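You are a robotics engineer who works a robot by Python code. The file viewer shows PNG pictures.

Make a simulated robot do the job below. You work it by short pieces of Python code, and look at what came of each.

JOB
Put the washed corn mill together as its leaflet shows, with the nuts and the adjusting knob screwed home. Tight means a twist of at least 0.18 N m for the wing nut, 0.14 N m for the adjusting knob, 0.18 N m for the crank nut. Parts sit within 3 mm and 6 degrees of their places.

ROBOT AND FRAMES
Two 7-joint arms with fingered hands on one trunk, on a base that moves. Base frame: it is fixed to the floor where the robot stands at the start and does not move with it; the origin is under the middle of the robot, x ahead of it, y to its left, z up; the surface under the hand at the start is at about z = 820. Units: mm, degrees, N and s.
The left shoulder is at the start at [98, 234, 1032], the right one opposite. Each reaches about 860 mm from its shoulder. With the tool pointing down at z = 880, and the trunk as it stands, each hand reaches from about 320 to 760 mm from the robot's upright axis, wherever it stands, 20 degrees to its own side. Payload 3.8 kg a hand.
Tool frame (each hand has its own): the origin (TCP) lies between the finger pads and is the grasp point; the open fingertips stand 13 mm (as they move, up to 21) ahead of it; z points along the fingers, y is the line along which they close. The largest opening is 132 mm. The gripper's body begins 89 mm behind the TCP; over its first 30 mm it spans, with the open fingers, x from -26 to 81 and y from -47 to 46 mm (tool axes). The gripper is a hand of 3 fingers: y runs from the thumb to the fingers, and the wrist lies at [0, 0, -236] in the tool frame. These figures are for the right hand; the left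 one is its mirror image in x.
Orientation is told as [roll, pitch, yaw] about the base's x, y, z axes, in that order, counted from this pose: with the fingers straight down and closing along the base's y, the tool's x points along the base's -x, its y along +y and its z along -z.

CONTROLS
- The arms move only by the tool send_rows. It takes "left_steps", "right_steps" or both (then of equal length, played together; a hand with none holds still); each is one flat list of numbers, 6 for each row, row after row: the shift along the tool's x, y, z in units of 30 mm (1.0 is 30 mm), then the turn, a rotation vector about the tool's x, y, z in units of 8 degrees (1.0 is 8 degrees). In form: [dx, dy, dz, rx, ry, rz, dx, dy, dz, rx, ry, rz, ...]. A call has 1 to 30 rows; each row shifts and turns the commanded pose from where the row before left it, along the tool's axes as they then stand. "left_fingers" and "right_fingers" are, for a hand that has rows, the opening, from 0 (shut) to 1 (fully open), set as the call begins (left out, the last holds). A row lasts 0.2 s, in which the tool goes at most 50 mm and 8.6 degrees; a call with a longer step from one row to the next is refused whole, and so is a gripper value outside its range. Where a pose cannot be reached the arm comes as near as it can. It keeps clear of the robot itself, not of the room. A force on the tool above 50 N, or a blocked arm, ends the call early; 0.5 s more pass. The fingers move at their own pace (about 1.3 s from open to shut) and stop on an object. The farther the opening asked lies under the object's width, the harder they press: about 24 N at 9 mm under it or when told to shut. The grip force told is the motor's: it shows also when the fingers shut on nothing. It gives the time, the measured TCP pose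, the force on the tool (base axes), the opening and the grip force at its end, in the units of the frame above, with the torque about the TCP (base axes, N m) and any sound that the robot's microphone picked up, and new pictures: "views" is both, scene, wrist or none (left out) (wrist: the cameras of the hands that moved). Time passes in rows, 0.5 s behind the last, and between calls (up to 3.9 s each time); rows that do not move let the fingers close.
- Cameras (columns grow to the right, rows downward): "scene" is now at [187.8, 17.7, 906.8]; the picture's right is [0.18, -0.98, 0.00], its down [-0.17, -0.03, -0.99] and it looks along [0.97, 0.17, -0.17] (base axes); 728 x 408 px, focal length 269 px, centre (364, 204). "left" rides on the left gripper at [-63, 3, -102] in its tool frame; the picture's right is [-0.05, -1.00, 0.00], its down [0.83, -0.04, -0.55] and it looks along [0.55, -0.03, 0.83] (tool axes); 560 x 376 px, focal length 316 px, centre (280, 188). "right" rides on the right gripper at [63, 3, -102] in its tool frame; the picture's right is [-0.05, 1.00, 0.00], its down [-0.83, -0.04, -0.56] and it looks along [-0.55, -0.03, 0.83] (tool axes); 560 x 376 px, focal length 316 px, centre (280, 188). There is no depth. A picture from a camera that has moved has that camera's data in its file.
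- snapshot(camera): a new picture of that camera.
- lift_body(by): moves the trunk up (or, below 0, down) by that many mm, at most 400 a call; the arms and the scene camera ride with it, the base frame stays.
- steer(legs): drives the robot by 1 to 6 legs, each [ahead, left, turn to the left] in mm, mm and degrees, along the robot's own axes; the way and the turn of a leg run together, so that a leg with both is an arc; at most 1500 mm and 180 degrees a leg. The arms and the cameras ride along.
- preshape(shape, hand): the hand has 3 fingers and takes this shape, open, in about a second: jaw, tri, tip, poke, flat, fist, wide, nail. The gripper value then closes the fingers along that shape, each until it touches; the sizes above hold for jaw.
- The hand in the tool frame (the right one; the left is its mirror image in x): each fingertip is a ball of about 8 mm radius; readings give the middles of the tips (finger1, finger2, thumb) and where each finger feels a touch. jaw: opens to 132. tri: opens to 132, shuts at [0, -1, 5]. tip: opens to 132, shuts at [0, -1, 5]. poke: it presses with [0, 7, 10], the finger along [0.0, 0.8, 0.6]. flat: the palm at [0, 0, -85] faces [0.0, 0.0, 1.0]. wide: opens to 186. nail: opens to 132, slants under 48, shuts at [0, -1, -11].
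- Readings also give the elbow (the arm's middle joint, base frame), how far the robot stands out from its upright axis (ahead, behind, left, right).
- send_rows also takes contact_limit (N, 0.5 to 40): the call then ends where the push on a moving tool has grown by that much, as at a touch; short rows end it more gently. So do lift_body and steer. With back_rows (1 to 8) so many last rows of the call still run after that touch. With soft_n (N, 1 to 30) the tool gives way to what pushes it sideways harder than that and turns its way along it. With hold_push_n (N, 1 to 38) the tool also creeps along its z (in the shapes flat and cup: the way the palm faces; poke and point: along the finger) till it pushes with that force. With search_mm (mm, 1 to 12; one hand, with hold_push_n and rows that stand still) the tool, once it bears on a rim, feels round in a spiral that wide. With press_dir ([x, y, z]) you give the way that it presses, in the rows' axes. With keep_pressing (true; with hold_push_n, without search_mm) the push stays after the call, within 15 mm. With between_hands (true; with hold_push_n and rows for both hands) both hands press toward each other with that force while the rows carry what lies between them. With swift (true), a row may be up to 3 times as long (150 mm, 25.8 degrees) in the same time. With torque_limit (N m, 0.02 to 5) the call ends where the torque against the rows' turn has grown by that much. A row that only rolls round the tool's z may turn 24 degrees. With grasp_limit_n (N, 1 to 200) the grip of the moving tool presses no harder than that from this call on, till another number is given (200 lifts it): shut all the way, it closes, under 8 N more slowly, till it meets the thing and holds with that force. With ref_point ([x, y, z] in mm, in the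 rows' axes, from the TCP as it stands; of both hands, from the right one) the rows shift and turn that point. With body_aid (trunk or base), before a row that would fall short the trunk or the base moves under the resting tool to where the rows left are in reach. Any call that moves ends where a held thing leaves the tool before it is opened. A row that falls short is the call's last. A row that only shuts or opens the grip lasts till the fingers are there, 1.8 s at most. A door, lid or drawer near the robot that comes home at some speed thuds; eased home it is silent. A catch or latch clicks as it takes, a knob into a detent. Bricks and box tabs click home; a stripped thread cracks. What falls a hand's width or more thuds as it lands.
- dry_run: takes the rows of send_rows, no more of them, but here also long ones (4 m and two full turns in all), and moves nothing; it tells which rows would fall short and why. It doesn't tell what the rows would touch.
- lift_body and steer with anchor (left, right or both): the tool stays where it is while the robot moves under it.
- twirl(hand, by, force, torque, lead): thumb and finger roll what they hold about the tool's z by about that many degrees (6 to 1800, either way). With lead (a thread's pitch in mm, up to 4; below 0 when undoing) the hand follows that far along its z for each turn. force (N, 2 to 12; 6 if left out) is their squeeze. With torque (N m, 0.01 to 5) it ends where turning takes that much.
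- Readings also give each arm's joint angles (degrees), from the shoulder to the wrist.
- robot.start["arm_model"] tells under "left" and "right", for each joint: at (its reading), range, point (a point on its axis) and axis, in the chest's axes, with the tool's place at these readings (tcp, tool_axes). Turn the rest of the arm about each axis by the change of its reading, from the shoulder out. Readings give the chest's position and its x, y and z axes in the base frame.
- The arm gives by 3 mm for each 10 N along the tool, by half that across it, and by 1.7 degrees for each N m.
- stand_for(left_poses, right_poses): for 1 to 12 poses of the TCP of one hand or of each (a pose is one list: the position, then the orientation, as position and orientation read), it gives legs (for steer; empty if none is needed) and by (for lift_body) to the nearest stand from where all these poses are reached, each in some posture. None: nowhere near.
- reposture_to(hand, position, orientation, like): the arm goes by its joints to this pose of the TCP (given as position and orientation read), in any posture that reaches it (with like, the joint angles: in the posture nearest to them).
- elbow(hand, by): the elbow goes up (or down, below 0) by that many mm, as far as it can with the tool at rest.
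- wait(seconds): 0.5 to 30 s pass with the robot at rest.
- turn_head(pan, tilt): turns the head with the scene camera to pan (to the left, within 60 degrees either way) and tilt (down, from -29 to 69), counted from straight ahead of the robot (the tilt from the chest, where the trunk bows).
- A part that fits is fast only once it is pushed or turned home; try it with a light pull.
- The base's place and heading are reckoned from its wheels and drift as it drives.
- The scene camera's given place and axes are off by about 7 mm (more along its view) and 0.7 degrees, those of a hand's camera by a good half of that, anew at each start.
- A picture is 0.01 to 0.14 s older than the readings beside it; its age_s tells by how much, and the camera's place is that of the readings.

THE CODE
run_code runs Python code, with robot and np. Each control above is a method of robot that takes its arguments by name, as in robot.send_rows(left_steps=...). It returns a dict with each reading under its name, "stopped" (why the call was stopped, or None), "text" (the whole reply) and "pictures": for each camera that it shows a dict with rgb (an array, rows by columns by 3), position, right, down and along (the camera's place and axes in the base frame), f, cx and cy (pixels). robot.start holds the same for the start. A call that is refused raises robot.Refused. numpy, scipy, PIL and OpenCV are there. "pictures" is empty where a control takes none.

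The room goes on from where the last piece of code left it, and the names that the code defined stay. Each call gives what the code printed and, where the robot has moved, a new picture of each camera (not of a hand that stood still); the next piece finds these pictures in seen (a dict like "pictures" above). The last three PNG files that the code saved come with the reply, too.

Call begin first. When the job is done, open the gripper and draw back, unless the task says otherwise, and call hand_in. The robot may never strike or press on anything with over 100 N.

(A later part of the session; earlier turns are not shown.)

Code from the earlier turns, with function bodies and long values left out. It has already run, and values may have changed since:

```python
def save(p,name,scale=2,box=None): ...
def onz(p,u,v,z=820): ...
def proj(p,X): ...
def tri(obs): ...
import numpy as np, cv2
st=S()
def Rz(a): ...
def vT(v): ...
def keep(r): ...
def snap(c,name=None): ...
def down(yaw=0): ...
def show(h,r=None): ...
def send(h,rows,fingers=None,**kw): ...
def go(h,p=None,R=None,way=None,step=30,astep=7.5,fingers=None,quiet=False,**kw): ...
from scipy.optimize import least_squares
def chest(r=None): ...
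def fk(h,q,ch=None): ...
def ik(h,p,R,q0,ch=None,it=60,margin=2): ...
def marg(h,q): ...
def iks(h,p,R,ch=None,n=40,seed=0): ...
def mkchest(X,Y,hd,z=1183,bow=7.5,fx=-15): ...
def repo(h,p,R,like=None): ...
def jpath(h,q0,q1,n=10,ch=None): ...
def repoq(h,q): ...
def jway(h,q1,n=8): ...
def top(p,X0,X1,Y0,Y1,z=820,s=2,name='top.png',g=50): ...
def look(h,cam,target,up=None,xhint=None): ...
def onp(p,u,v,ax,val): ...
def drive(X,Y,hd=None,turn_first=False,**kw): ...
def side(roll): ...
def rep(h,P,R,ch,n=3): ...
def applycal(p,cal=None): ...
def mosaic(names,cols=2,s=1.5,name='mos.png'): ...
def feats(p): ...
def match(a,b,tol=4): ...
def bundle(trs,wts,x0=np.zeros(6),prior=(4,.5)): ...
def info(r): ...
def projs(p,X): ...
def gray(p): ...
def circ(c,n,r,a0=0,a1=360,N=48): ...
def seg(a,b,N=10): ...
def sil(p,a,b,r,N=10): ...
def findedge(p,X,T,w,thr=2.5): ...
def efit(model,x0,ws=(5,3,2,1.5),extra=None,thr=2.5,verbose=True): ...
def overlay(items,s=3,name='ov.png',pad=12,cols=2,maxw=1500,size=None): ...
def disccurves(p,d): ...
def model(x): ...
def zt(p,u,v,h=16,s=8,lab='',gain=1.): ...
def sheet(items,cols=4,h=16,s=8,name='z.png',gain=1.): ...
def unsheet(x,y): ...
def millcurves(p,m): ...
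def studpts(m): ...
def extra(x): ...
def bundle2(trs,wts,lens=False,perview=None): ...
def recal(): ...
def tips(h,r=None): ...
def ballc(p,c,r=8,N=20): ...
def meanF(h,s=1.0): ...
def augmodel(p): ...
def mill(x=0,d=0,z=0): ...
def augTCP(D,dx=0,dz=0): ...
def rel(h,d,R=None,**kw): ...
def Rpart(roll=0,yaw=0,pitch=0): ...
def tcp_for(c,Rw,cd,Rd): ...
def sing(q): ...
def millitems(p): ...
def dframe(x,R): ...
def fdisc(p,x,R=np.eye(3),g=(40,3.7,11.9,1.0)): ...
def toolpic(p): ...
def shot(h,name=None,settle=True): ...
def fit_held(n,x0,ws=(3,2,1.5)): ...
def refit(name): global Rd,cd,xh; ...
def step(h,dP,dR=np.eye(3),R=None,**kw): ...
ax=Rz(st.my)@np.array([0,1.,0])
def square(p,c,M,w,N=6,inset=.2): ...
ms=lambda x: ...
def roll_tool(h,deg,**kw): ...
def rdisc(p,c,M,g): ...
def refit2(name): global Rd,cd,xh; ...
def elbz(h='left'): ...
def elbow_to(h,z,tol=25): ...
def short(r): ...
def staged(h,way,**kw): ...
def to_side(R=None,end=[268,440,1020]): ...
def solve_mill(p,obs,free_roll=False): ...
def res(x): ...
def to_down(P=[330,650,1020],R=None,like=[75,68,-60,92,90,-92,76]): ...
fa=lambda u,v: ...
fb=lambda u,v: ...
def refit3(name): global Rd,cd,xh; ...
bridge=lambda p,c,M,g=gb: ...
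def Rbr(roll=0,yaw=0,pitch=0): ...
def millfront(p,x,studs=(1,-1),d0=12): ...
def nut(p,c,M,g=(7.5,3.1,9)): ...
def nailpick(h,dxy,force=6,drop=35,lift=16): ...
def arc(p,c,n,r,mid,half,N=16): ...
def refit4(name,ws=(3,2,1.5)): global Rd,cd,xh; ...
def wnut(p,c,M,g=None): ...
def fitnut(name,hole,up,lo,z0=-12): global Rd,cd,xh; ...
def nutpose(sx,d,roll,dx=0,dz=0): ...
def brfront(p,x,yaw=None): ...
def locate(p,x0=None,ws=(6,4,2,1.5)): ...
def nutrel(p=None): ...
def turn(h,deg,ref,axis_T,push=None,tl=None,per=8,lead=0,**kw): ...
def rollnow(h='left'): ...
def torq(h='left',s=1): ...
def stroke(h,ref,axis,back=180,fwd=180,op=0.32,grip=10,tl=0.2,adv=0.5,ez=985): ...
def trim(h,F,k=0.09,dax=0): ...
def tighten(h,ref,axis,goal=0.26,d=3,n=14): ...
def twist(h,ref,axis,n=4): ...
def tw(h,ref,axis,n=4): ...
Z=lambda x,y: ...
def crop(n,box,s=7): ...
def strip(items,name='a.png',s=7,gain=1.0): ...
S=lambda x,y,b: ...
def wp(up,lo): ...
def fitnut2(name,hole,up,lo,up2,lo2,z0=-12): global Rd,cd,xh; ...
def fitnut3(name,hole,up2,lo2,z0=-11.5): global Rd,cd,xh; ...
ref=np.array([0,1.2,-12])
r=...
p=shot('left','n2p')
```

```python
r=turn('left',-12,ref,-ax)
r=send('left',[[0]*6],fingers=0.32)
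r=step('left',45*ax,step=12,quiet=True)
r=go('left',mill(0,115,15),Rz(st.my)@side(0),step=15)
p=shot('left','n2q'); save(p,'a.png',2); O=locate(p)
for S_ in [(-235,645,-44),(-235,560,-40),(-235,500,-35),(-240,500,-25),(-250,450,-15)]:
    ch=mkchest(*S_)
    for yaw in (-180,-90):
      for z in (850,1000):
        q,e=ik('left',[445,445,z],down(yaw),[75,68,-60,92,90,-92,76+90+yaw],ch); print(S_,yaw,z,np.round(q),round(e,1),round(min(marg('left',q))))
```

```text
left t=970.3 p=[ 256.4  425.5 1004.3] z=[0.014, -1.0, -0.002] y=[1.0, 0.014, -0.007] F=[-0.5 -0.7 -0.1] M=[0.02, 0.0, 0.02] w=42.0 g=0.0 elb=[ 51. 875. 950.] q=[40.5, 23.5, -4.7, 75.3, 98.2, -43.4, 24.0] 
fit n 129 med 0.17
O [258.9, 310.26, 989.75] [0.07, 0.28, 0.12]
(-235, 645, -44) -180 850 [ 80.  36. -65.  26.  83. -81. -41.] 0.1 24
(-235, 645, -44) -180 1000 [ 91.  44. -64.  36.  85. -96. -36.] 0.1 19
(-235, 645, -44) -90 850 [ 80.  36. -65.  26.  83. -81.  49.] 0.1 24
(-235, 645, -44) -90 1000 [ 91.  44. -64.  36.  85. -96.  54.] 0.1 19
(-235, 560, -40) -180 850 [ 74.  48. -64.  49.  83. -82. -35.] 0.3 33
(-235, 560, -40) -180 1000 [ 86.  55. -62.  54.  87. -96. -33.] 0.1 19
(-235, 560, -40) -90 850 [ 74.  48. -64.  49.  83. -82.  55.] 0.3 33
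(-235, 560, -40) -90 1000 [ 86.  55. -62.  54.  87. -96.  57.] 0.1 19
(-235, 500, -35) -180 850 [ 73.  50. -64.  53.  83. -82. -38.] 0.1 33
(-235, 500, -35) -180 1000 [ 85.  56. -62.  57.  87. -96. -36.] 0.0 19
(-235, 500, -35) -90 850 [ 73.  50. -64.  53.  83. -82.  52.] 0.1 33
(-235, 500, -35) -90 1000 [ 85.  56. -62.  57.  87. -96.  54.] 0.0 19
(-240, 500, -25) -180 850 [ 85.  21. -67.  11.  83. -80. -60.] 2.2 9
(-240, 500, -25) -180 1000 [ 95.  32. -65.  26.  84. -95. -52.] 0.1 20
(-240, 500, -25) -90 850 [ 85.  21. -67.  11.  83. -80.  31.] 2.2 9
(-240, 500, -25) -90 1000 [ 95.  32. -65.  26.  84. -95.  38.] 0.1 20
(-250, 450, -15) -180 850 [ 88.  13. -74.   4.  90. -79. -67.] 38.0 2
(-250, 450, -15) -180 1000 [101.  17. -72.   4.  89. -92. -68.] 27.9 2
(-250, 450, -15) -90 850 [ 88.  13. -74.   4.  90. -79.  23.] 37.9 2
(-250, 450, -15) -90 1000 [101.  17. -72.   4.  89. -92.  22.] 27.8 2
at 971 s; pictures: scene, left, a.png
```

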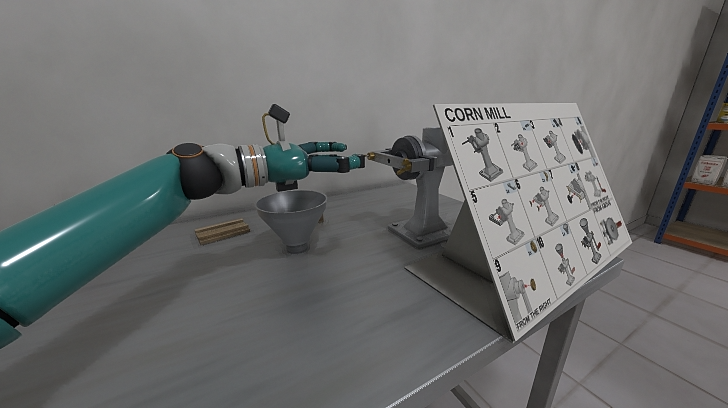

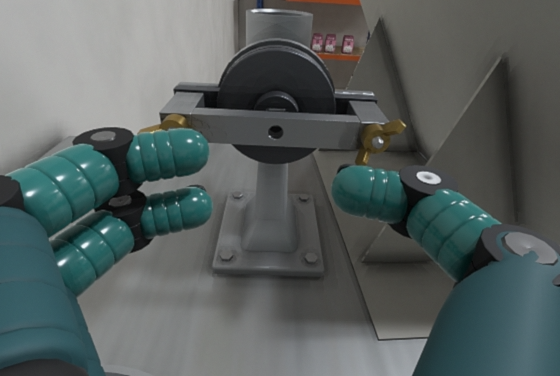

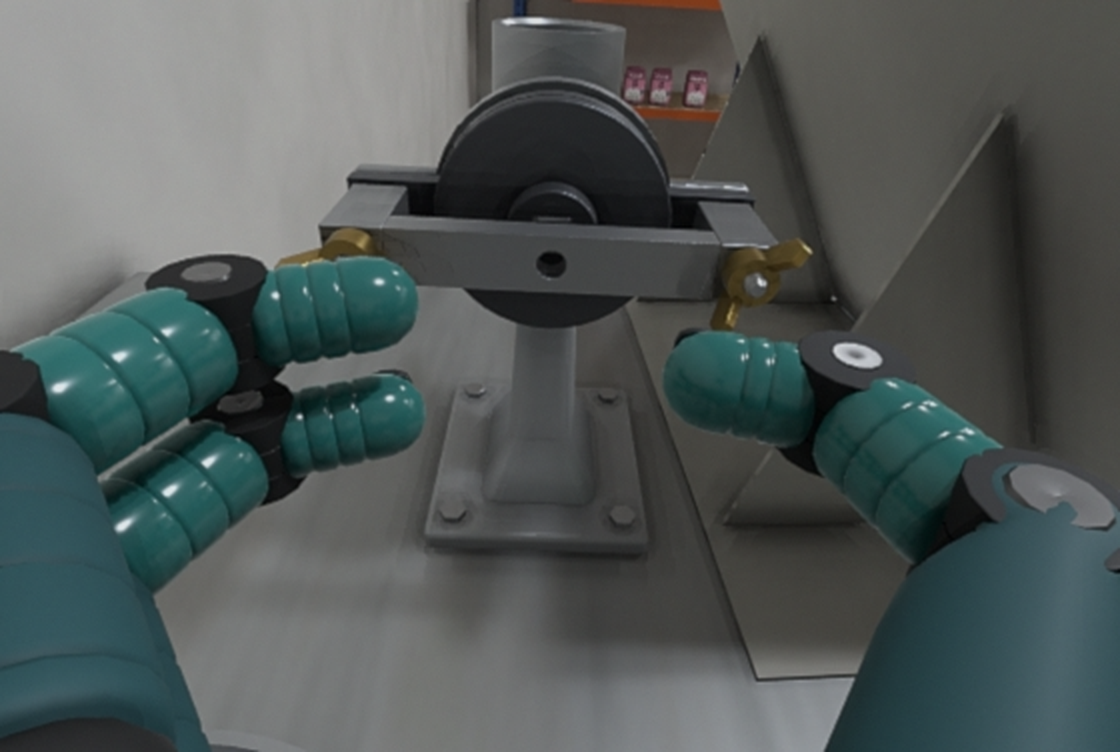

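```python
r=to_down(P=[260,730,1030]); 
r=drive(-237,560,-42); show('left')
r=go('left',[445,430,990],down(-110),step=25); info(r)
p=shot('left','k1'); save(p,'a.png',2)
```

```text
> left joints allow a turn about the tool's z of: [200.0, -170.0]
left t=972.3 p=[ 273.6  491.2 1059.6] z=[0.007, -1.0, -0.0] y=[1.0, 0.007, 0.002] F=[ 0.   0.4 -0.8] M=[0.02, -0.03, 0.02] w=42.0 g=0.1 elb=[ 70. 924. 964.] q=[37.7, 33.2, -1.4, 84.8, 100.8, -46.9, 32.7] 
left t=974.6 p=[ 260.4  730.4 1030.2] z=[-0.005, -0.002, -1.0] y=[1.0, 0.002, -0.005] F=[-0.2 -0.5 -0.8] M=[-0.02, 0.03, 0.0] w=42.0 g=0.0 elb=[ 143. 1002. 1217.] q=[75.4, 76.1, -53.0, 93.2, 94.4, -99.2, 72.8] 
base [-238.8  559.7  -42.2] None [546.0, 280.0, 566.0, 620.0]
left t=977.1 p=[ 352.1  505.2 1030.1] z=[-0.004, -0.001, -1.0] y=[0.997, -0.075, -0.003] F=[-0.4  0.6  0.6] M=[0.0, 0.0, -0.01] w=42.0 g=0.0 elb=[ 257.  785. 1217.] q=[75.4, 76.0, -53.0, 93.1, 94.4, -99.1, 72.7] 
left t=978.8 p=[444.3 429.2 991.2] z=[0.0, -0.004, -1.0] y=[0.941, -0.339, 0.002] F=[ 0.1 -0.4 -0.7] M=[-0.01, -0.01, 0.01] w=42.0 g=0.1 elb=[ 263.  665. 1195.] q=[82.7, 54.8, -58.0, 53.6, 83.7, -96.8, 37.7] 
  > left joints allow a turn about the tool's z of: [210.0, -130.0]
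at 979 s; pictures: scene, right, left, a.png
```

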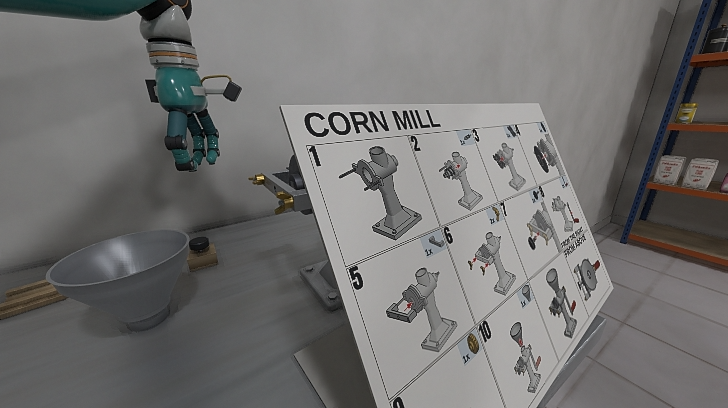

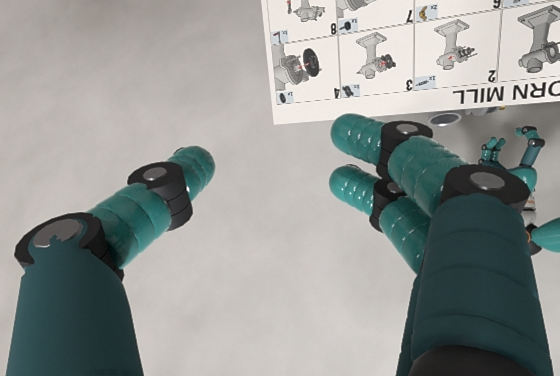

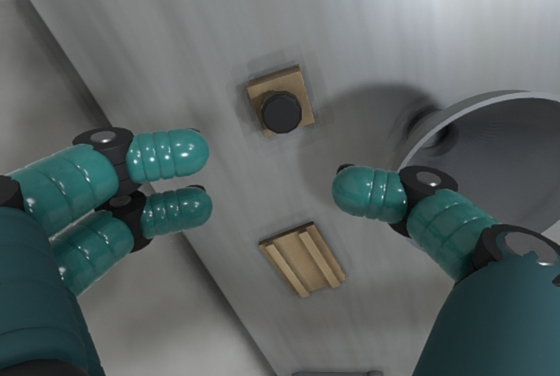

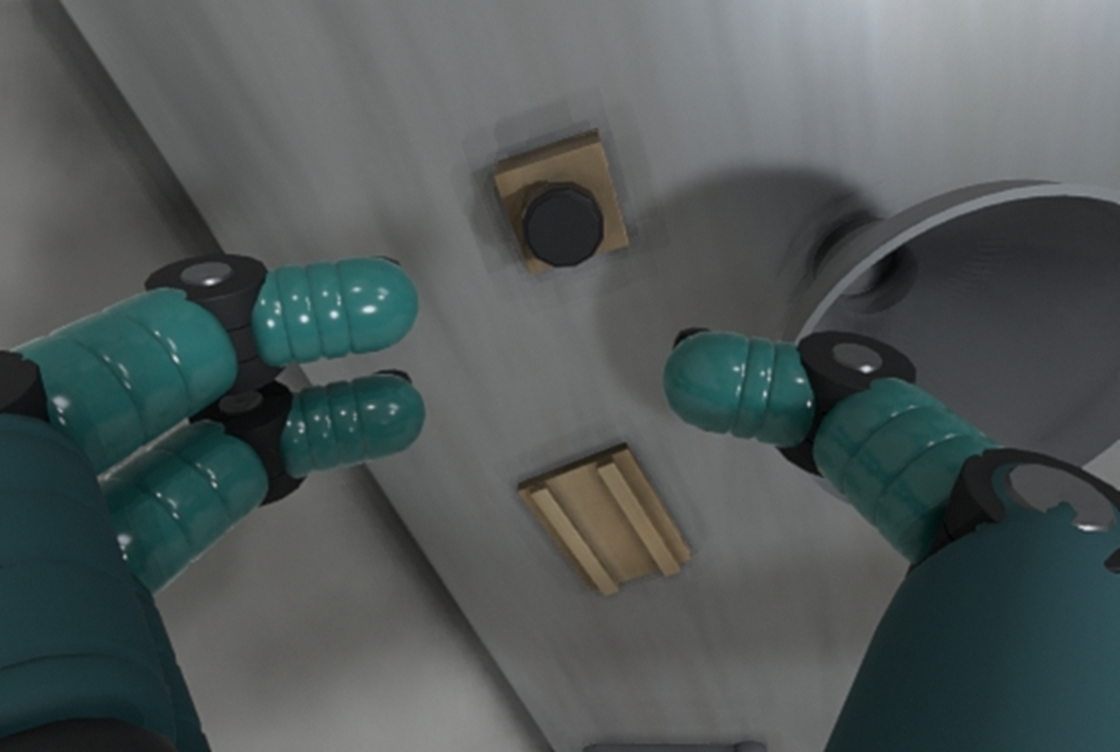

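```python
p=st.pics['k1']; c=onz(p,281.3,113,859); print(c)
r=keep(robot.preshape(shape='jaw',hand='left'))
r=go('left',[c[0],c[1]+20,935],down(-110),step=20,fingers=0.5); p=shot('left','k2'); save(p,'a.png',2)
r=go('left',[c[0],c[1],915],down(-195),step=20); p=shot('left','k3'); save(p,'b.png',2)
```

```text
[448.7 456.  859. ]
left t=981.5 p=[449.6 476.7 934.6] z=[0.001, 0.002, -1.0] y=[0.938, -0.345, 0.0] F=[ 0.5 -0.9 -0.2] M=[-0.04, 0.0, -0.02] w=77.5 g=5.2 elb=[ 266.  710. 1167.] q=[73.6, 60.3, -56.8, 61.1, 83.5, -91.6, 37.1] 
left t=985.0 p=[450.1 457.3 915.2] z=[0.0, 0.002, -1.0] y=[-0.259, -0.966, -0.002] F=[-0.3 -0.4  0.2] M=[-0.06, -0.01, 0.01] w=66.5 g=0.1 elb=[ 264.  687. 1162.] q=[75.2, 56.9, -61.2, 56.9, 84.8, -88.2, -48.1]
at 985 s; pictures: scene, left, a.png, b.png
```

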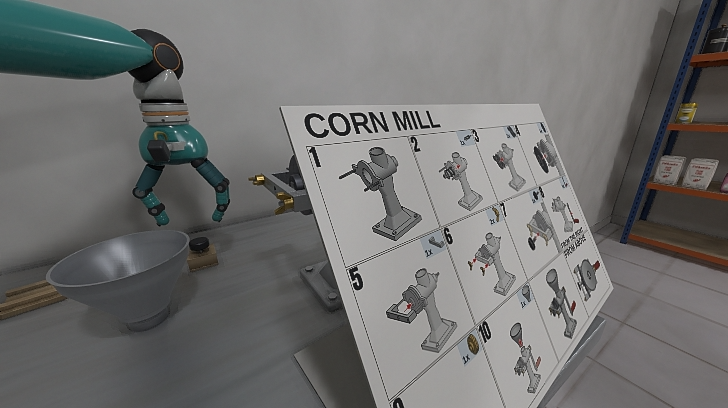

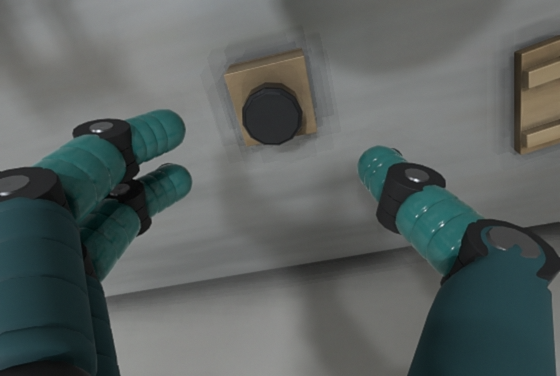

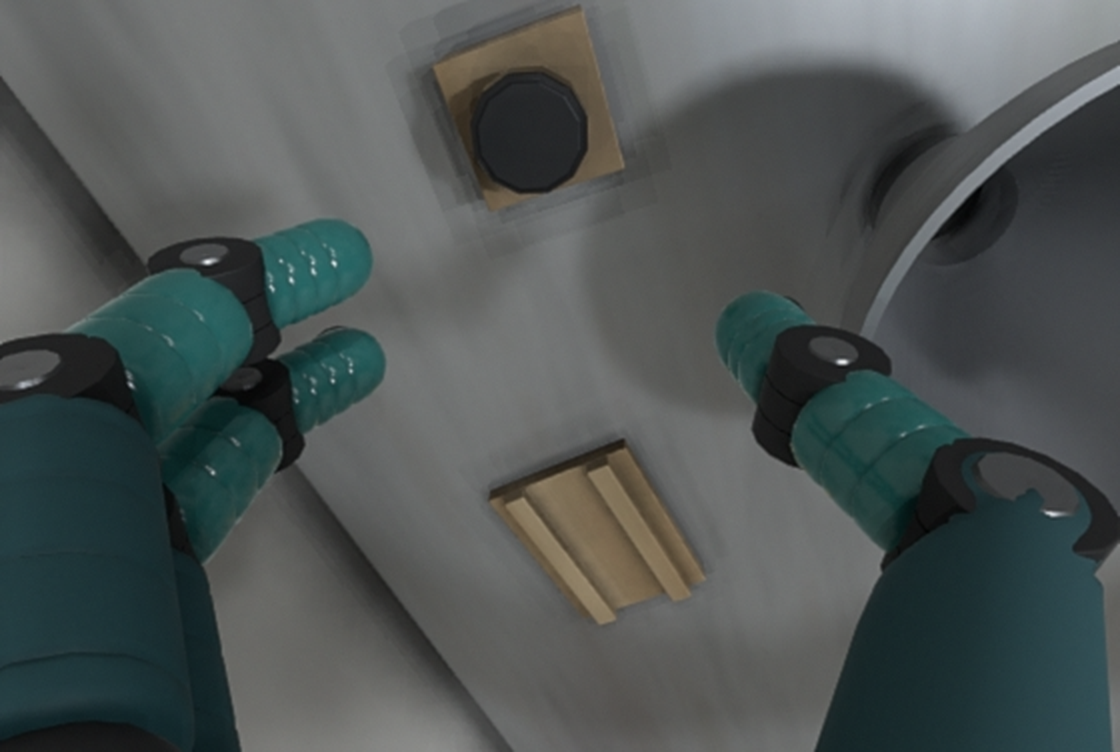

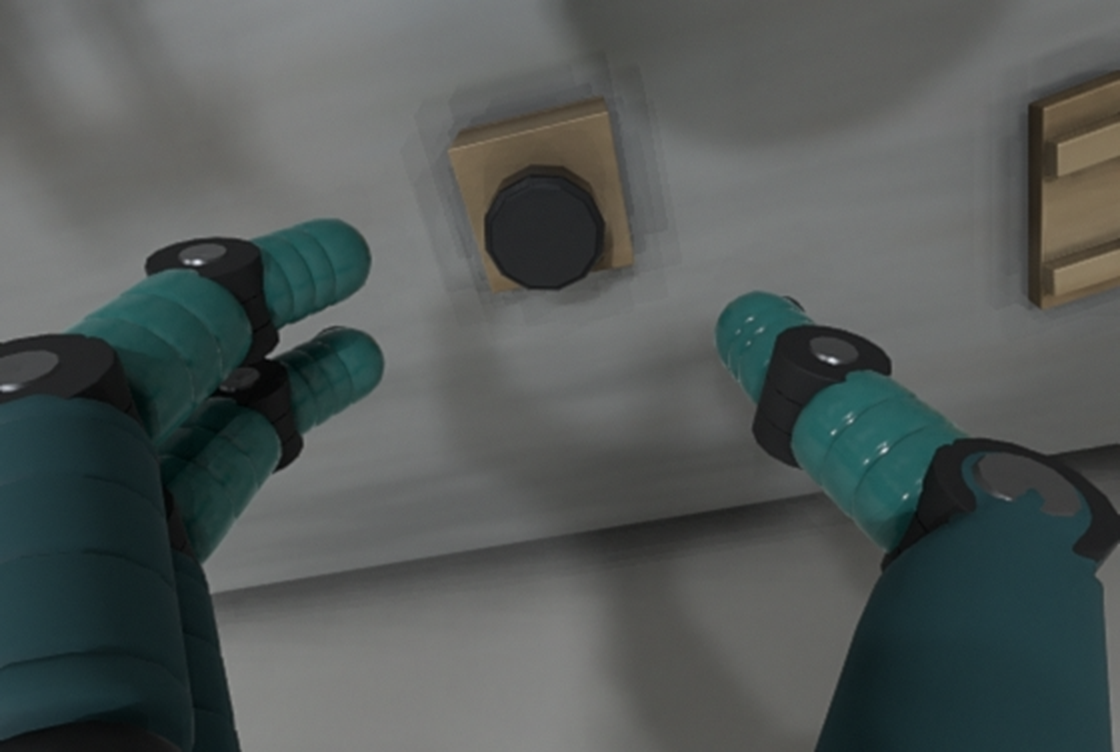

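```python
H=lambda x,y:(x/2-.25,y/2-.25)
k1,k2,k3=[st.pics[n] for n in('k1','k2','k3')]
print(tri([(k1,*H(562.5,227)),(k2,*H(531,135.5)),(k3,*H(543.5,235))]))
# block top corners
print(tri([(k1,*H(495,176)),(k2,*H(433,67))]), tri([(k1,*H(599,141)),(k2,*H(581,8)),(k3,*H(449,151))]), tri([(k1,*H(628,246)),(k2,*H(623,166)),(k3,*H(607,110))]),tri([(k1,*H(531,274)),(k2,*H(491,210)),(k3,*H(633,263))]))
ps=snap('scene'); save(ps,'a.png',10,box=(170,225,235,280))
strip([('k3',(232,72,312,152)),('k2',(226,26,306,106))],'b.png',gain=2.2,s=8)
```

```text
(array([448.5, 455.7, 863.1]), [array([0.4, 1.2]), array([-1.9, -0.5]), array([-1. , -1.6])])
(array([471. , 435.4, 837.7]), [array([-0.,  0.]), array([0., 0.])]) (array([427.5, 433.8, 842.9]), [array([0.1, 0.6]), array([-1.5,  0.7]), array([-1.4, -1.6])]) (array([426.8, 477.3, 843.8]), [array([ 0.2, -0.1]), array([-0.7,  0.9]), array([-0.7, -0.6])]) (array([469.4, 477.3, 845.2]), [array([0.2, 0.4]), array([-1. ,  0.5]), array([-0.9, -1.1])])
at 985 s; pictures: a.png, b.png
```

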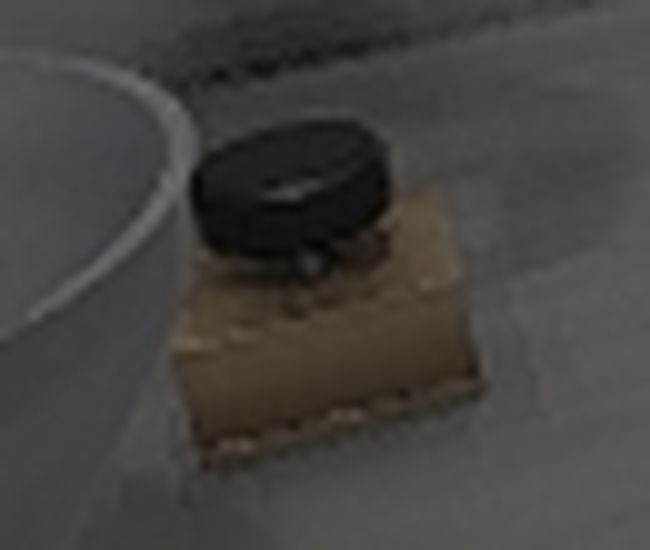

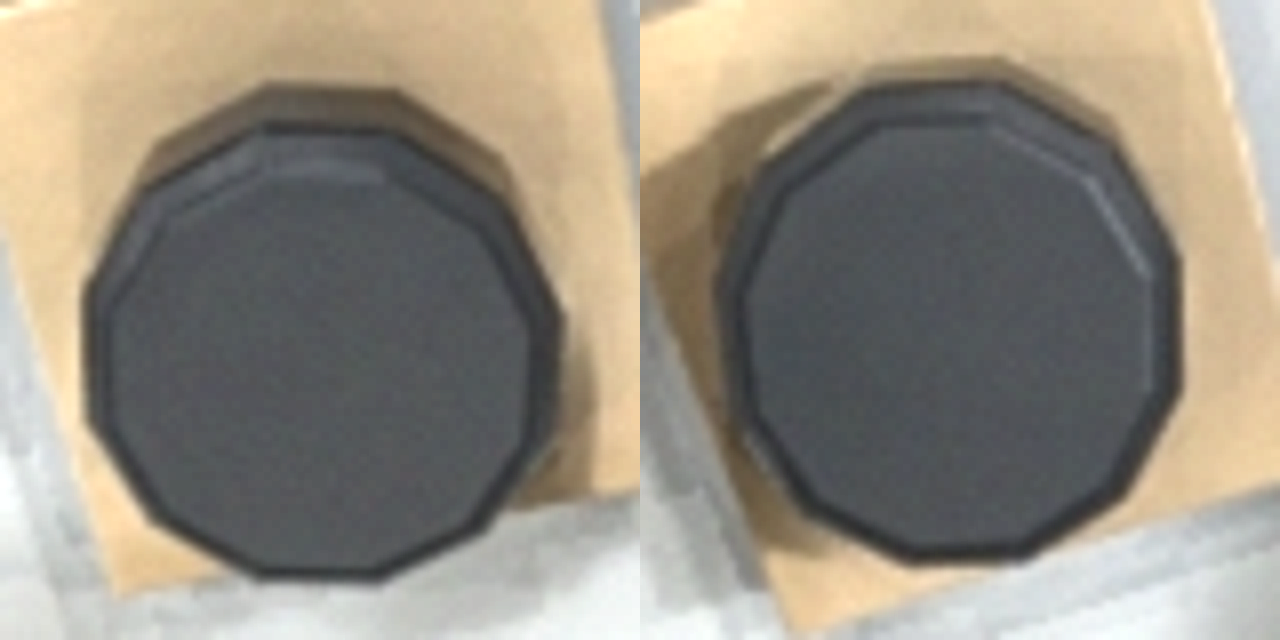

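```python
def poly(c,M,r,ph,ks=range(12),n=12,N=6):
    o=[]
    for k in ks:
        a0,a1=np.radians(ph+360/n*k),np.radians(ph+360/n*(k+1))
        A=c+M@[r*np.cos(a0),r*np.sin(a0),0];B=c+M@[r*np.cos(a1),r*np.sin(a1),0]
        o.append(seg(A+.15*(B-A),B-.15*(B-A),N))
    return o
def knobhead(p,c,M,ph,g):
    r1,r2,ch,h=g;n=M[:,2];o=poly(c,M,r1,ph)
    for k in range(12):
        a=np.radians(ph+30*k+15);nn=M@[np.cos(a),np.sin(a),0]
        vis=nn@(p['position']-(c+nn*r2))>0
        o+=poly(c-n*((h-ch) if vis else ch),M,r2,ph,[k])
    return [(p,X,T) for X,T in o]
Z8=lambda x,y,b:(b[0]+x/8-.44,b[1]+y/8-.44)
v=onz(k3,*Z8(267,175,(232,72)),862);c=onz(k3,*Z8(320,375,(232,72)),862);print(c,v-c,np.linalg.norm(v-c));ph=np.degrees(np.arctan2(*(v-c)[1::-1]))%30
mm=lambda x:knobhead(k3,x[:3],np.eye(3),x[3],x[4:8])+knobhead(k2,x[:3]+[x[8],x[9],0],np.eye(3),x[3],x[4:8])
x=efit(mm,[*c,ph,14.5,16.3,2,12,0,0],ws=(3,2,1.5,1),thr=1.5,extra=lambda x:np.r_[x[8:10]*2,(x[6]-2)*2,(x[2]-862)*.3]);print(x.round(2).tolist(),efit.sd.round(2).tolist())
overlay(mm(x),s=8); st.kx=x
```

```text
[450.5 455.7 862. ] [-13.4  -0.3   0. ] 13.370241696123715
fit n 251 med 0.133
[449.99, 456.21, 862.37, 0.29, 16.04, 15.91, -0.45, 8.42, -0.03, -0.25] [0.22, 0.07, 0.59, 0.52, 0.06, 0.08, 0.19, 0.28, 0.14, 0.19]
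at 985 s; pictures: ov.png
```

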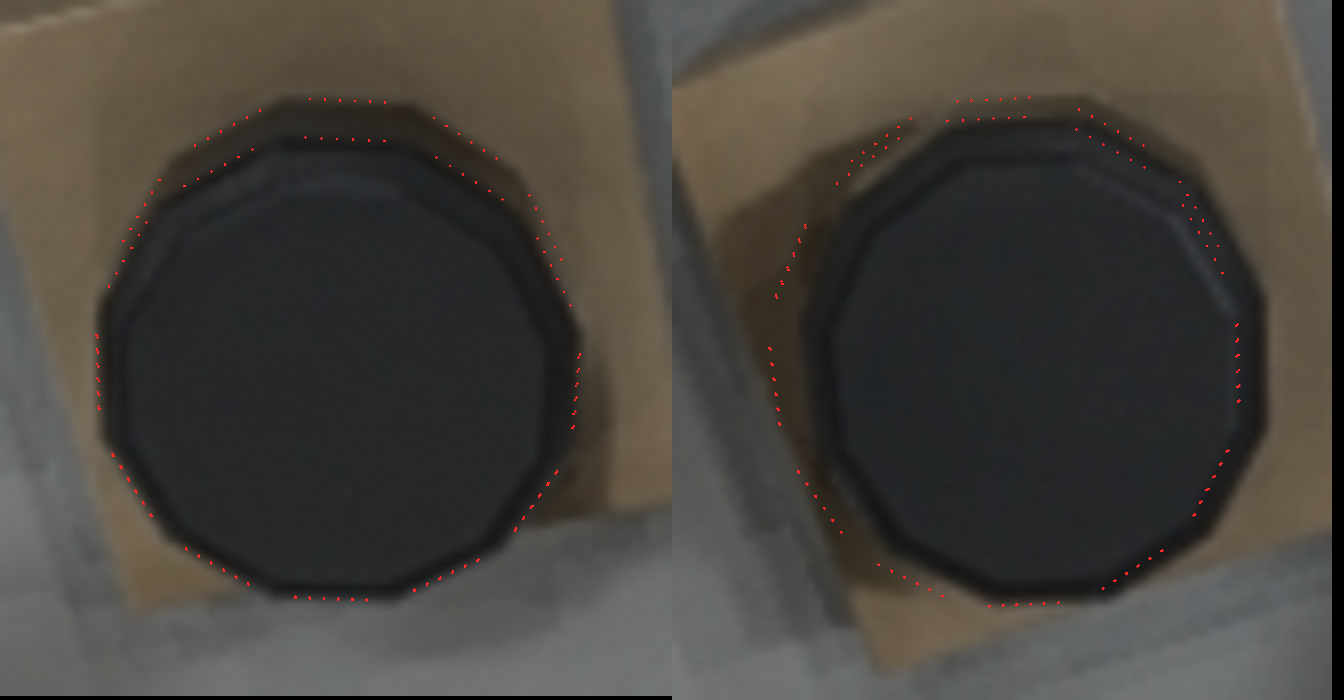

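```python
Rk=down(-195)
r=go('left',np.array([450.2,456,885])-Rk@[0,1.6,0],Rk,step=12,fingers=0.4); p=shot('left','k4'); save(p,'a.png',2)
strip([('k4',(228,95,318,185))],'b.png',gain=2.2,s=8)
```

```text
left t=986.5 p=[449.4 457.5 885.4] z=[0.0, 0.002, -1.0] y=[-0.259, -0.966, -0.002] F=[-0.1  0.1 -0.1] M=[-0.04, 0.02, 0.01] w=52.4 g=0.1 elb=[ 259.  689. 1146.] q=[72.7, 55.4, -61.3, 55.7, 83.7, -85.4, -48.6]
at 987 s; pictures: scene, left, a.png, b.png
```

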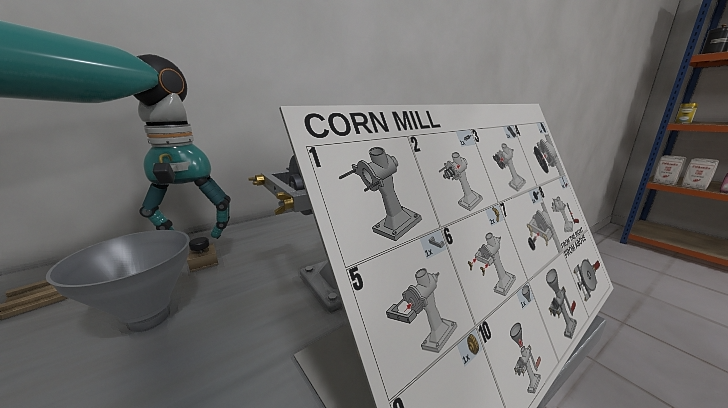

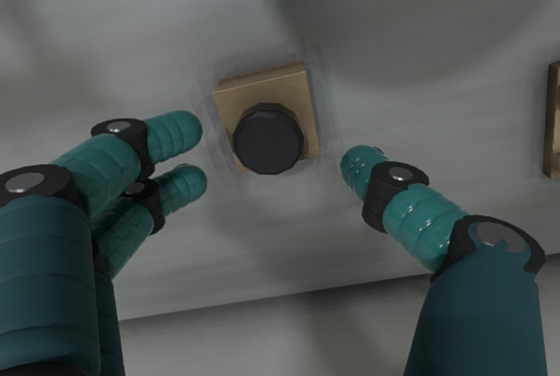

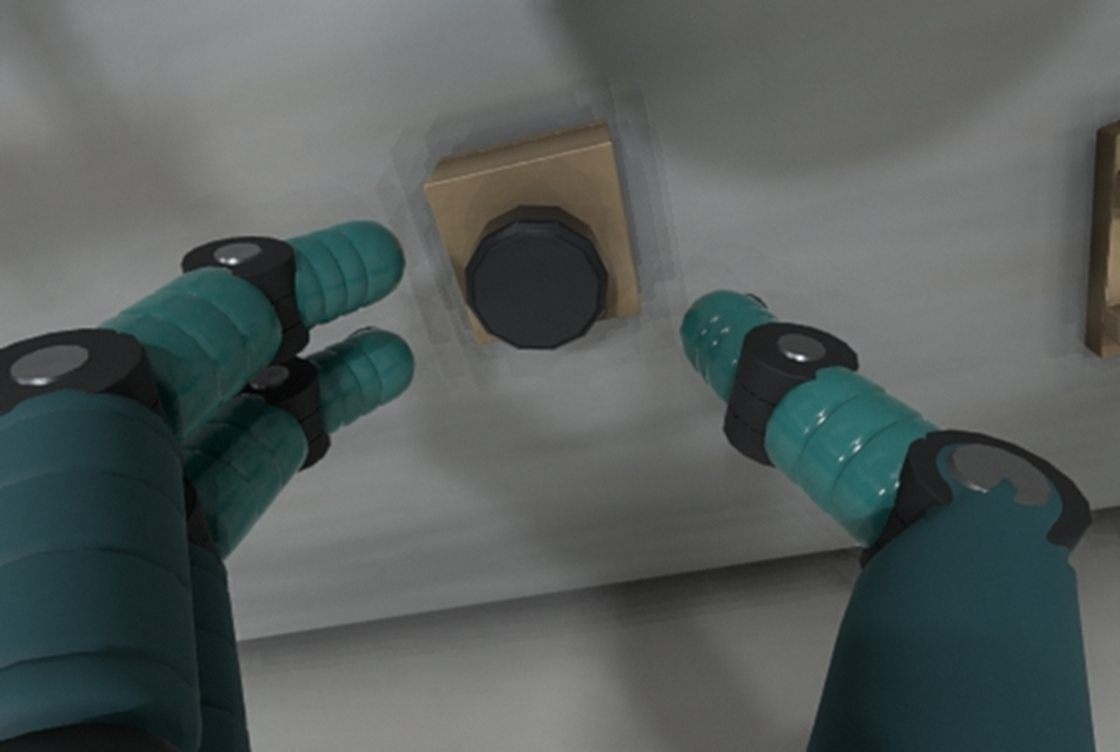

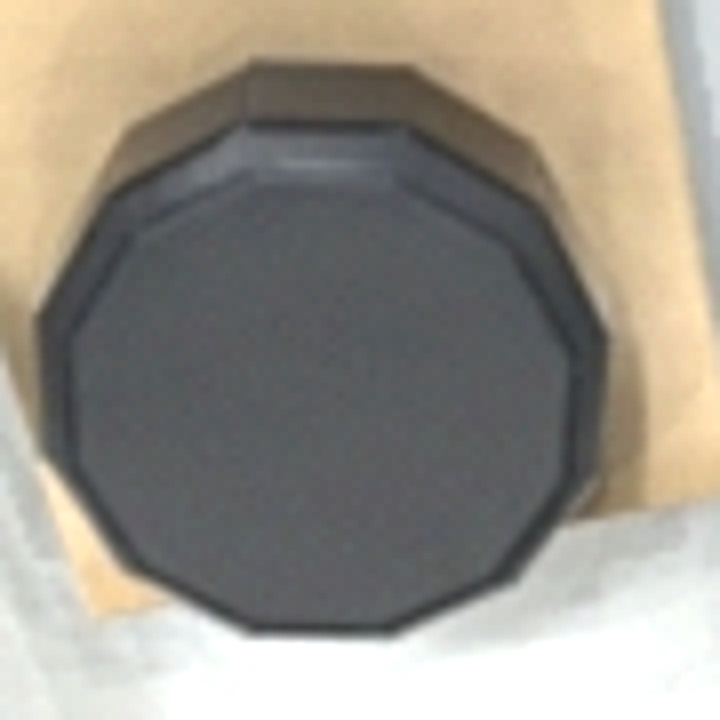

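```python
k4=st.pics['k4'];b=(228,95)
up=[(247,122),(402,123),(533,203),(607,335),(600,465),(518,578),(392,635),(250,633),(125,572),(43,455),(37,320),(113,195)]
lo={0:(252,60),1:(410,66),2:(537,140),11:(125,128)}
tp={0:(257,180),1:(395,185),2:(510,250),3:(570,360),4:(567,480),10:(72,355),11:(135,240)}
c=onz(k4,*Z8(322,400,b),860);v=onz(k4,*Z8(*up[0],b),860);v2=onz(k4,*Z8(*up[1],b),860)
a0=np.degrees(np.arctan2(*(v-c)[1::-1]));a1=np.degrees(np.arctan2(*(v2-c)[1::-1]));print(a0,a1);sg=-1
def V(x,k,r,z): a=np.radians(x[2]+sg*30*k);return np.array([x[0]+r*np.cos(a),x[1]+r*np.sin(a),z])
for zu in (858,860,862):
    f=lambda x:np.concatenate([proj(k4,V(x,k,x[3],zu))-Z8(*u,b) for k,u in enumerate(up)]+[proj(k4,V(x,k,x[3],zu-x[4]))-Z8(*u,b) for k,u in lo.items()]+[proj(k4,V(x,k,x[5],zu+x[6]))-Z8(*u,b) for k,u in tp.items()])
    s=least_squares(f,[c[0],c[1],a0,16,8,14,2]);P,R=k4['tool'];print(zu,s.x.round(2).tolist(),np.abs(s.fun).mean().round(2),(R.T@(np.r_[s.x[:2],zu]-P)).round(2).tolist())
    cu=np.r_[s.x[:2],zu]
    print('   k1',proj(k1,cu+[0,0,s.x[6]]),H(562.5,227),' k2',proj(k2,cu+[0,0,s.x[6]]),H(531,135.5),'k3',proj(k3,cu+[0,0,s.x[6]]),H(543.5,235))
```

```text
-179.49601039288032 152.07128176263453
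858 [450.87, 455.47, -178.56, 16.4, 9.73, 14.15, 2.76] 0.24 [2.56, 2.5, 27.01]
   k1 [278.3 113.9] (281.0, 113.25)  k2 [259.2  66.9] (265.25, 67.5) k3 [271.3 118.3] (271.5, 117.25)
860 [449.94, 455.75, -178.56, 16.15, 9.58, 13.93, 2.71] 0.24 [1.59, 2.45, 25.01]
   k1 [279.6 114.8] (281.0, 113.25)  k2 [260.8  67.8] (265.25, 67.5) k3 [271.3 118. ] (271.5, 117.25)
862 [449.02, 456.04, -178.56, 15.89, 9.43, 13.72, 2.67] 0.24 [0.62, 2.41, 23.01]
   k1 [280.9 115.8] (281.0, 113.25)  k2 [262.5  68.7] (265.25, 67.5) k3 [271.4 117.6] (271.5, 117.25)
at 987 s; pictures: none, as the robot has not moved
```

```python
P,R=k4['tool']
r=step('left',R@np.array([0.8,0.8,23.3]),step=4,contact_limit=4); 
p=shot('left','k5'); 
r=send('left',[[0]*6]*4,fingers=0,grasp_limit_n=12); show('left'); print(r['left_fingertips'])
p=shot('left','k6')
strip([('k5',(215,110,325,220)),('k6',(215,110,325,220))],'b.png',gain=2,s=6)
```

```text
left t=988.6 p=[449.7 457.  860.7] z=[0.0, 0.002, -1.0] y=[-0.257, -0.966, -0.002] F=[-0.  -0.4 -0.1] M=[0.0, 0.01, 0.02] w=52.3 g=0.1 elb=[ 260.  682. 1137.] q=[71.2, 53.4, -61.5, 53.1, 82.9, -83.3, -49.7] 
left t=990.9 p=[449.7 457.1 860.8] z=[0.0, 0.002, -1.0] y=[-0.257, -0.966, -0.002] F=[-0.8 -0.6 -0.3] M=[0.01, -0.0, -0.01] w=23.0 g=8.4 elb=[ 260.  683. 1135.] q=[71.2, 53.4, -61.5, 53.1, 82.9, -83.2, -49.7] 
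    left_touch [[-8.8, 15.7, 5.2], [8.4, 14.0, 4.7], [0.2, -13.2, 4.1]]
[[-12.1, 21.4, 5.8], [12.6, 20.0, 5.0], [0.3, -19.6, 3.9]]
at 991 s; pictures: scene, left, b.png
```

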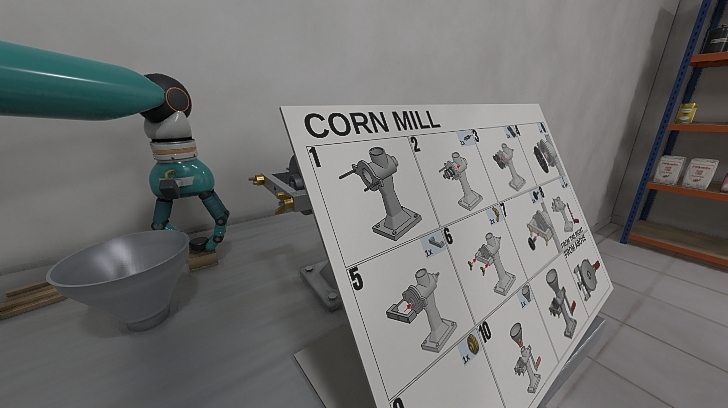

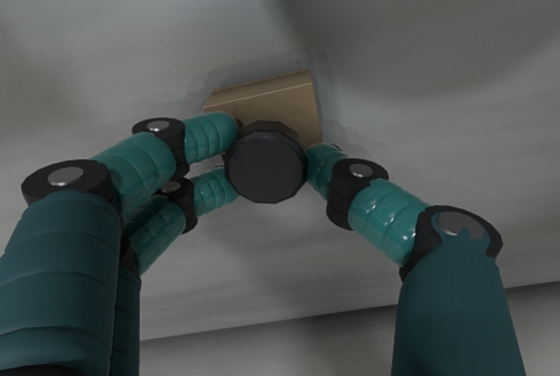

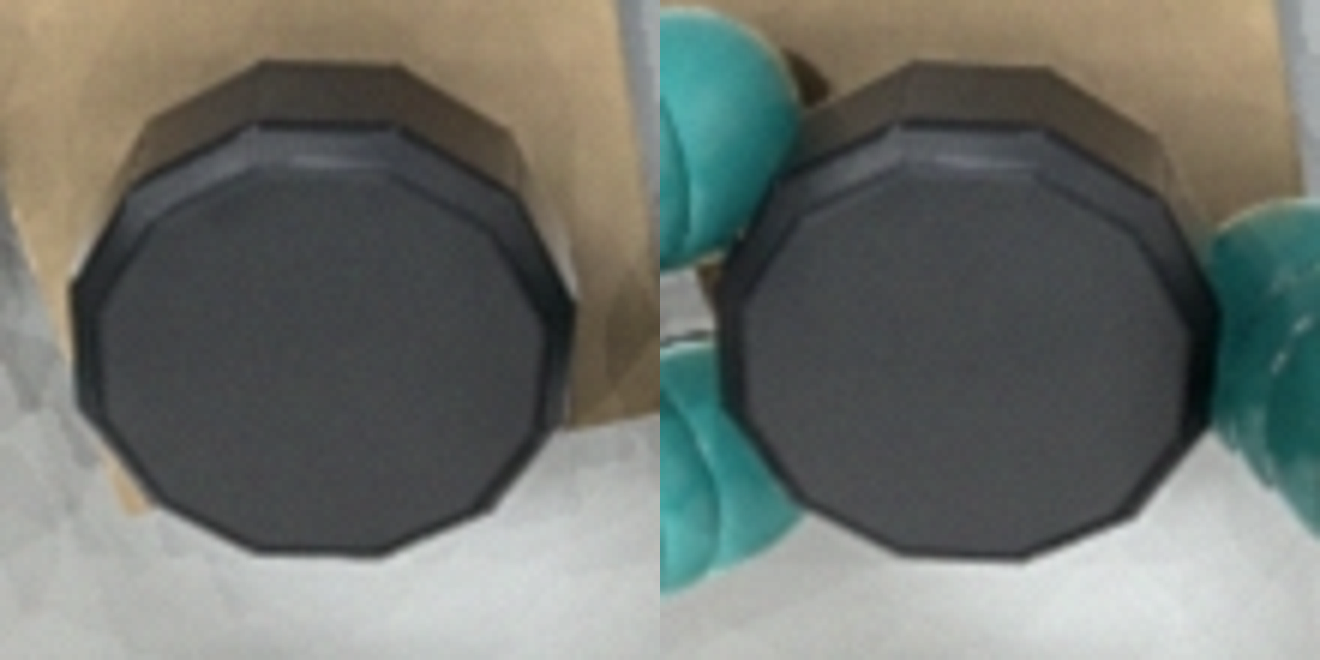

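```python
r=send('left',[[0]*6]*3,fingers=0,grasp_limit_n=15)
r=step('left',[0,0,12],step=3); p=shot('left','k7')
r=step('left',[0,0,38],step=5); p=shot('left','k8'); save(p,'a.png',2)
ps=snap('scene'); save(ps,'b.png',8,box=(150,180,250,280)); st.pics['ks']=ps
```

```text
left t=993.4 p=[450.  456.8 873.3] z=[0.0, 0.002, -1.0] y=[-0.257, -0.966, -0.002] F=[ 0.5  0.  -0.6] M=[-0.02, -0.0, -0.02] w=22.1 g=10.8 elb=[ 259.  685. 1144.] q=[72.0, 54.2, -61.1, 54.1, 83.0, -84.5, -49.3] 
    left_touch [[-9.0, 16.5, 4.7], [9.0, 12.8, 5.2], [-0.1, -13.1, 3.8]]
left t=995.8 p=[450.2 457.5 910.5] z=[0.0, 0.002, -1.0] y=[-0.257, -0.966, -0.002] F=[-0.3 -0.4 -0.5] M=[-0.01, -0.01, 0.01] w=22.1 g=10.5 elb=[ 263.  691. 1155.] q=[74.4, 56.3, -59.8, 56.5, 83.6, -88.4, -48.3] 
    left_touch [[-8.3, 15.6, 5.3], [8.9, 14.2, 4.0], [-0.4, -13.1, 4.0]]
at 996 s; pictures: scene, left, a.png, b.png
```

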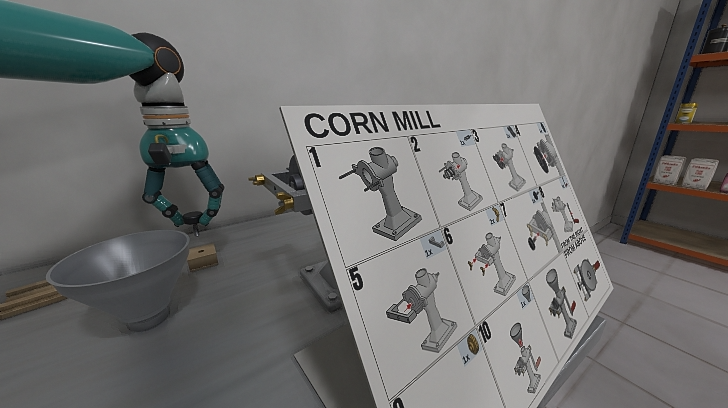

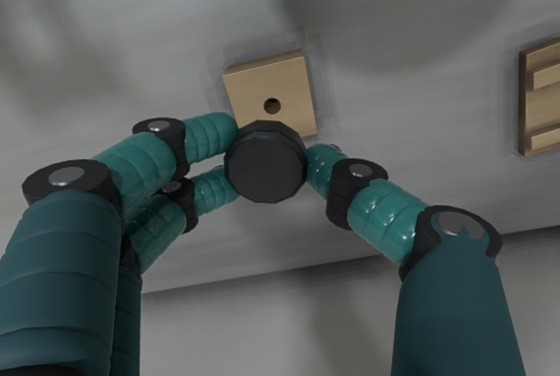

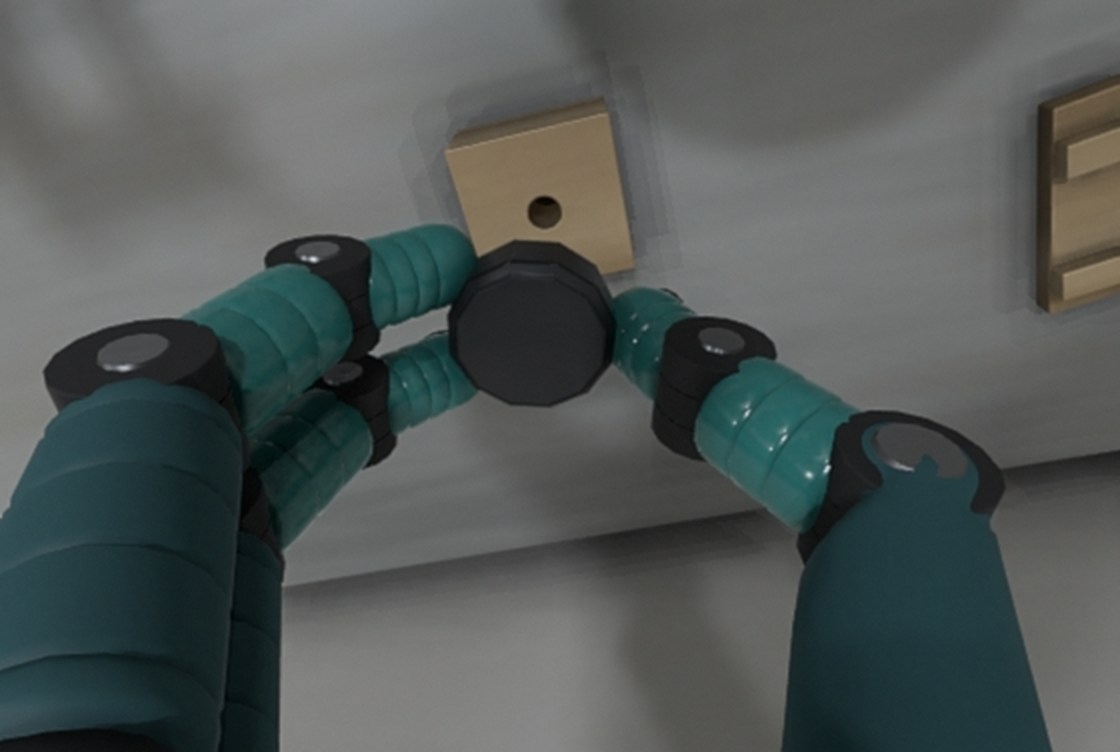

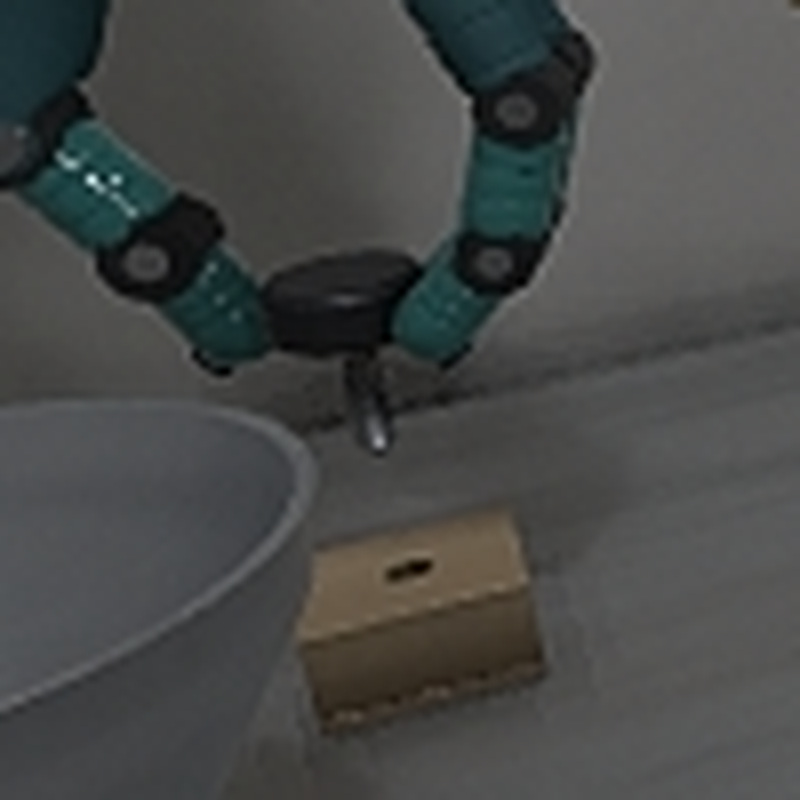

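```python
r=go('left',way=[([445,465,985],down(-180)),([390,520,1015],down(-90))],step=20,astep=7); info(r)
r=drive(-285,740,-38); show('left')
r=go('left',[320,680,1020],down(-90),step=20,quiet=True)
ok=to_side(end=[260,455,1010]); print(ok); show('left')
p=shot('left','k9'); save(p,'a.png',2)
O=locate(p)
```

```text
left t=1000.1 p=[ 390.8  519.  1014.6] z=[-0.0, -0.003, -1.0] y=[1.0, -0.0, 0.0] F=[ 0.7 -0.   0.5] M=[0.01, -0.04, -0.07] w=22.1 g=10.3 elb=[ 255.  785. 1214.] q=[74.9, 76.1, -55.3, 86.1, 93.0, -96.6, 69.2] 
    left_touch [[-9.5, 15.7, 5.2], [8.7, 14.5, 5.3], [-0.1, -13.0, 4.6]]
  > left joints allow a turn about the tool's z of: [240.0, -100.0]
base [-285.6  740.2  -37.9] None [559.0, 280.0, 565.0, 619.0]
left t=1002.4 p=[ 343.5  749.7 1015. ] z=[-0.001, -0.005, -1.0] y=[0.997, 0.071, -0.002] F=[0.3 0.3 0.5] M=[-0.01, -0.02, 0.0] w=22.1 g=10.6 elb=[ 191. 1006. 1214.] q=[74.9, 76.2, -55.3, 86.0, 93.1, -96.6, 69.0] 
    left_touch [[-9.8, 16.3, 5.0], [9.3, 14.3, 4.8], [0.5, -13.4, 4.1]]
    [ 323.  609. 1019.] 1154 [ 65.  64. -38.  87.  89. -83.  71.]
    [ 302.  550. 1031.] 1074 [ 50.  56. -19.  94.  85. -69.  69.]
    [ 280.  490. 1030.] 1007 [ 41.  44. -14.  96.  83. -50.  61.]
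    [ 259.  456. 1011.] 935 [ 33.  28.  -9.  90.  97. -38.  32.]
True
left t=1011.0 p=[ 259.5  456.2 1010.7] z=[0.003, -1.0, -0.0] y=[1.0, 0.003, -0.002] F=[-0.5  0.5 -0.3] M=[0.05, -0.02, -0.01] w=21.7 g=11.1 elb=[ 86. 923. 935.] q=[32.8, 28.2, -9.0, 90.0, 96.6, -38.4, 32.2] 
    left_touch [[-9.0, 15.7, 5.2], [8.6, 14.3, 4.5], [0.2, -12.6, 4.9]]
fit n 76 med 0.128
O [258.98, 312.46, 993.12] [0.1, 0.32, 0.11]
at 1011 s; pictures: scene, right, left, a.png
```

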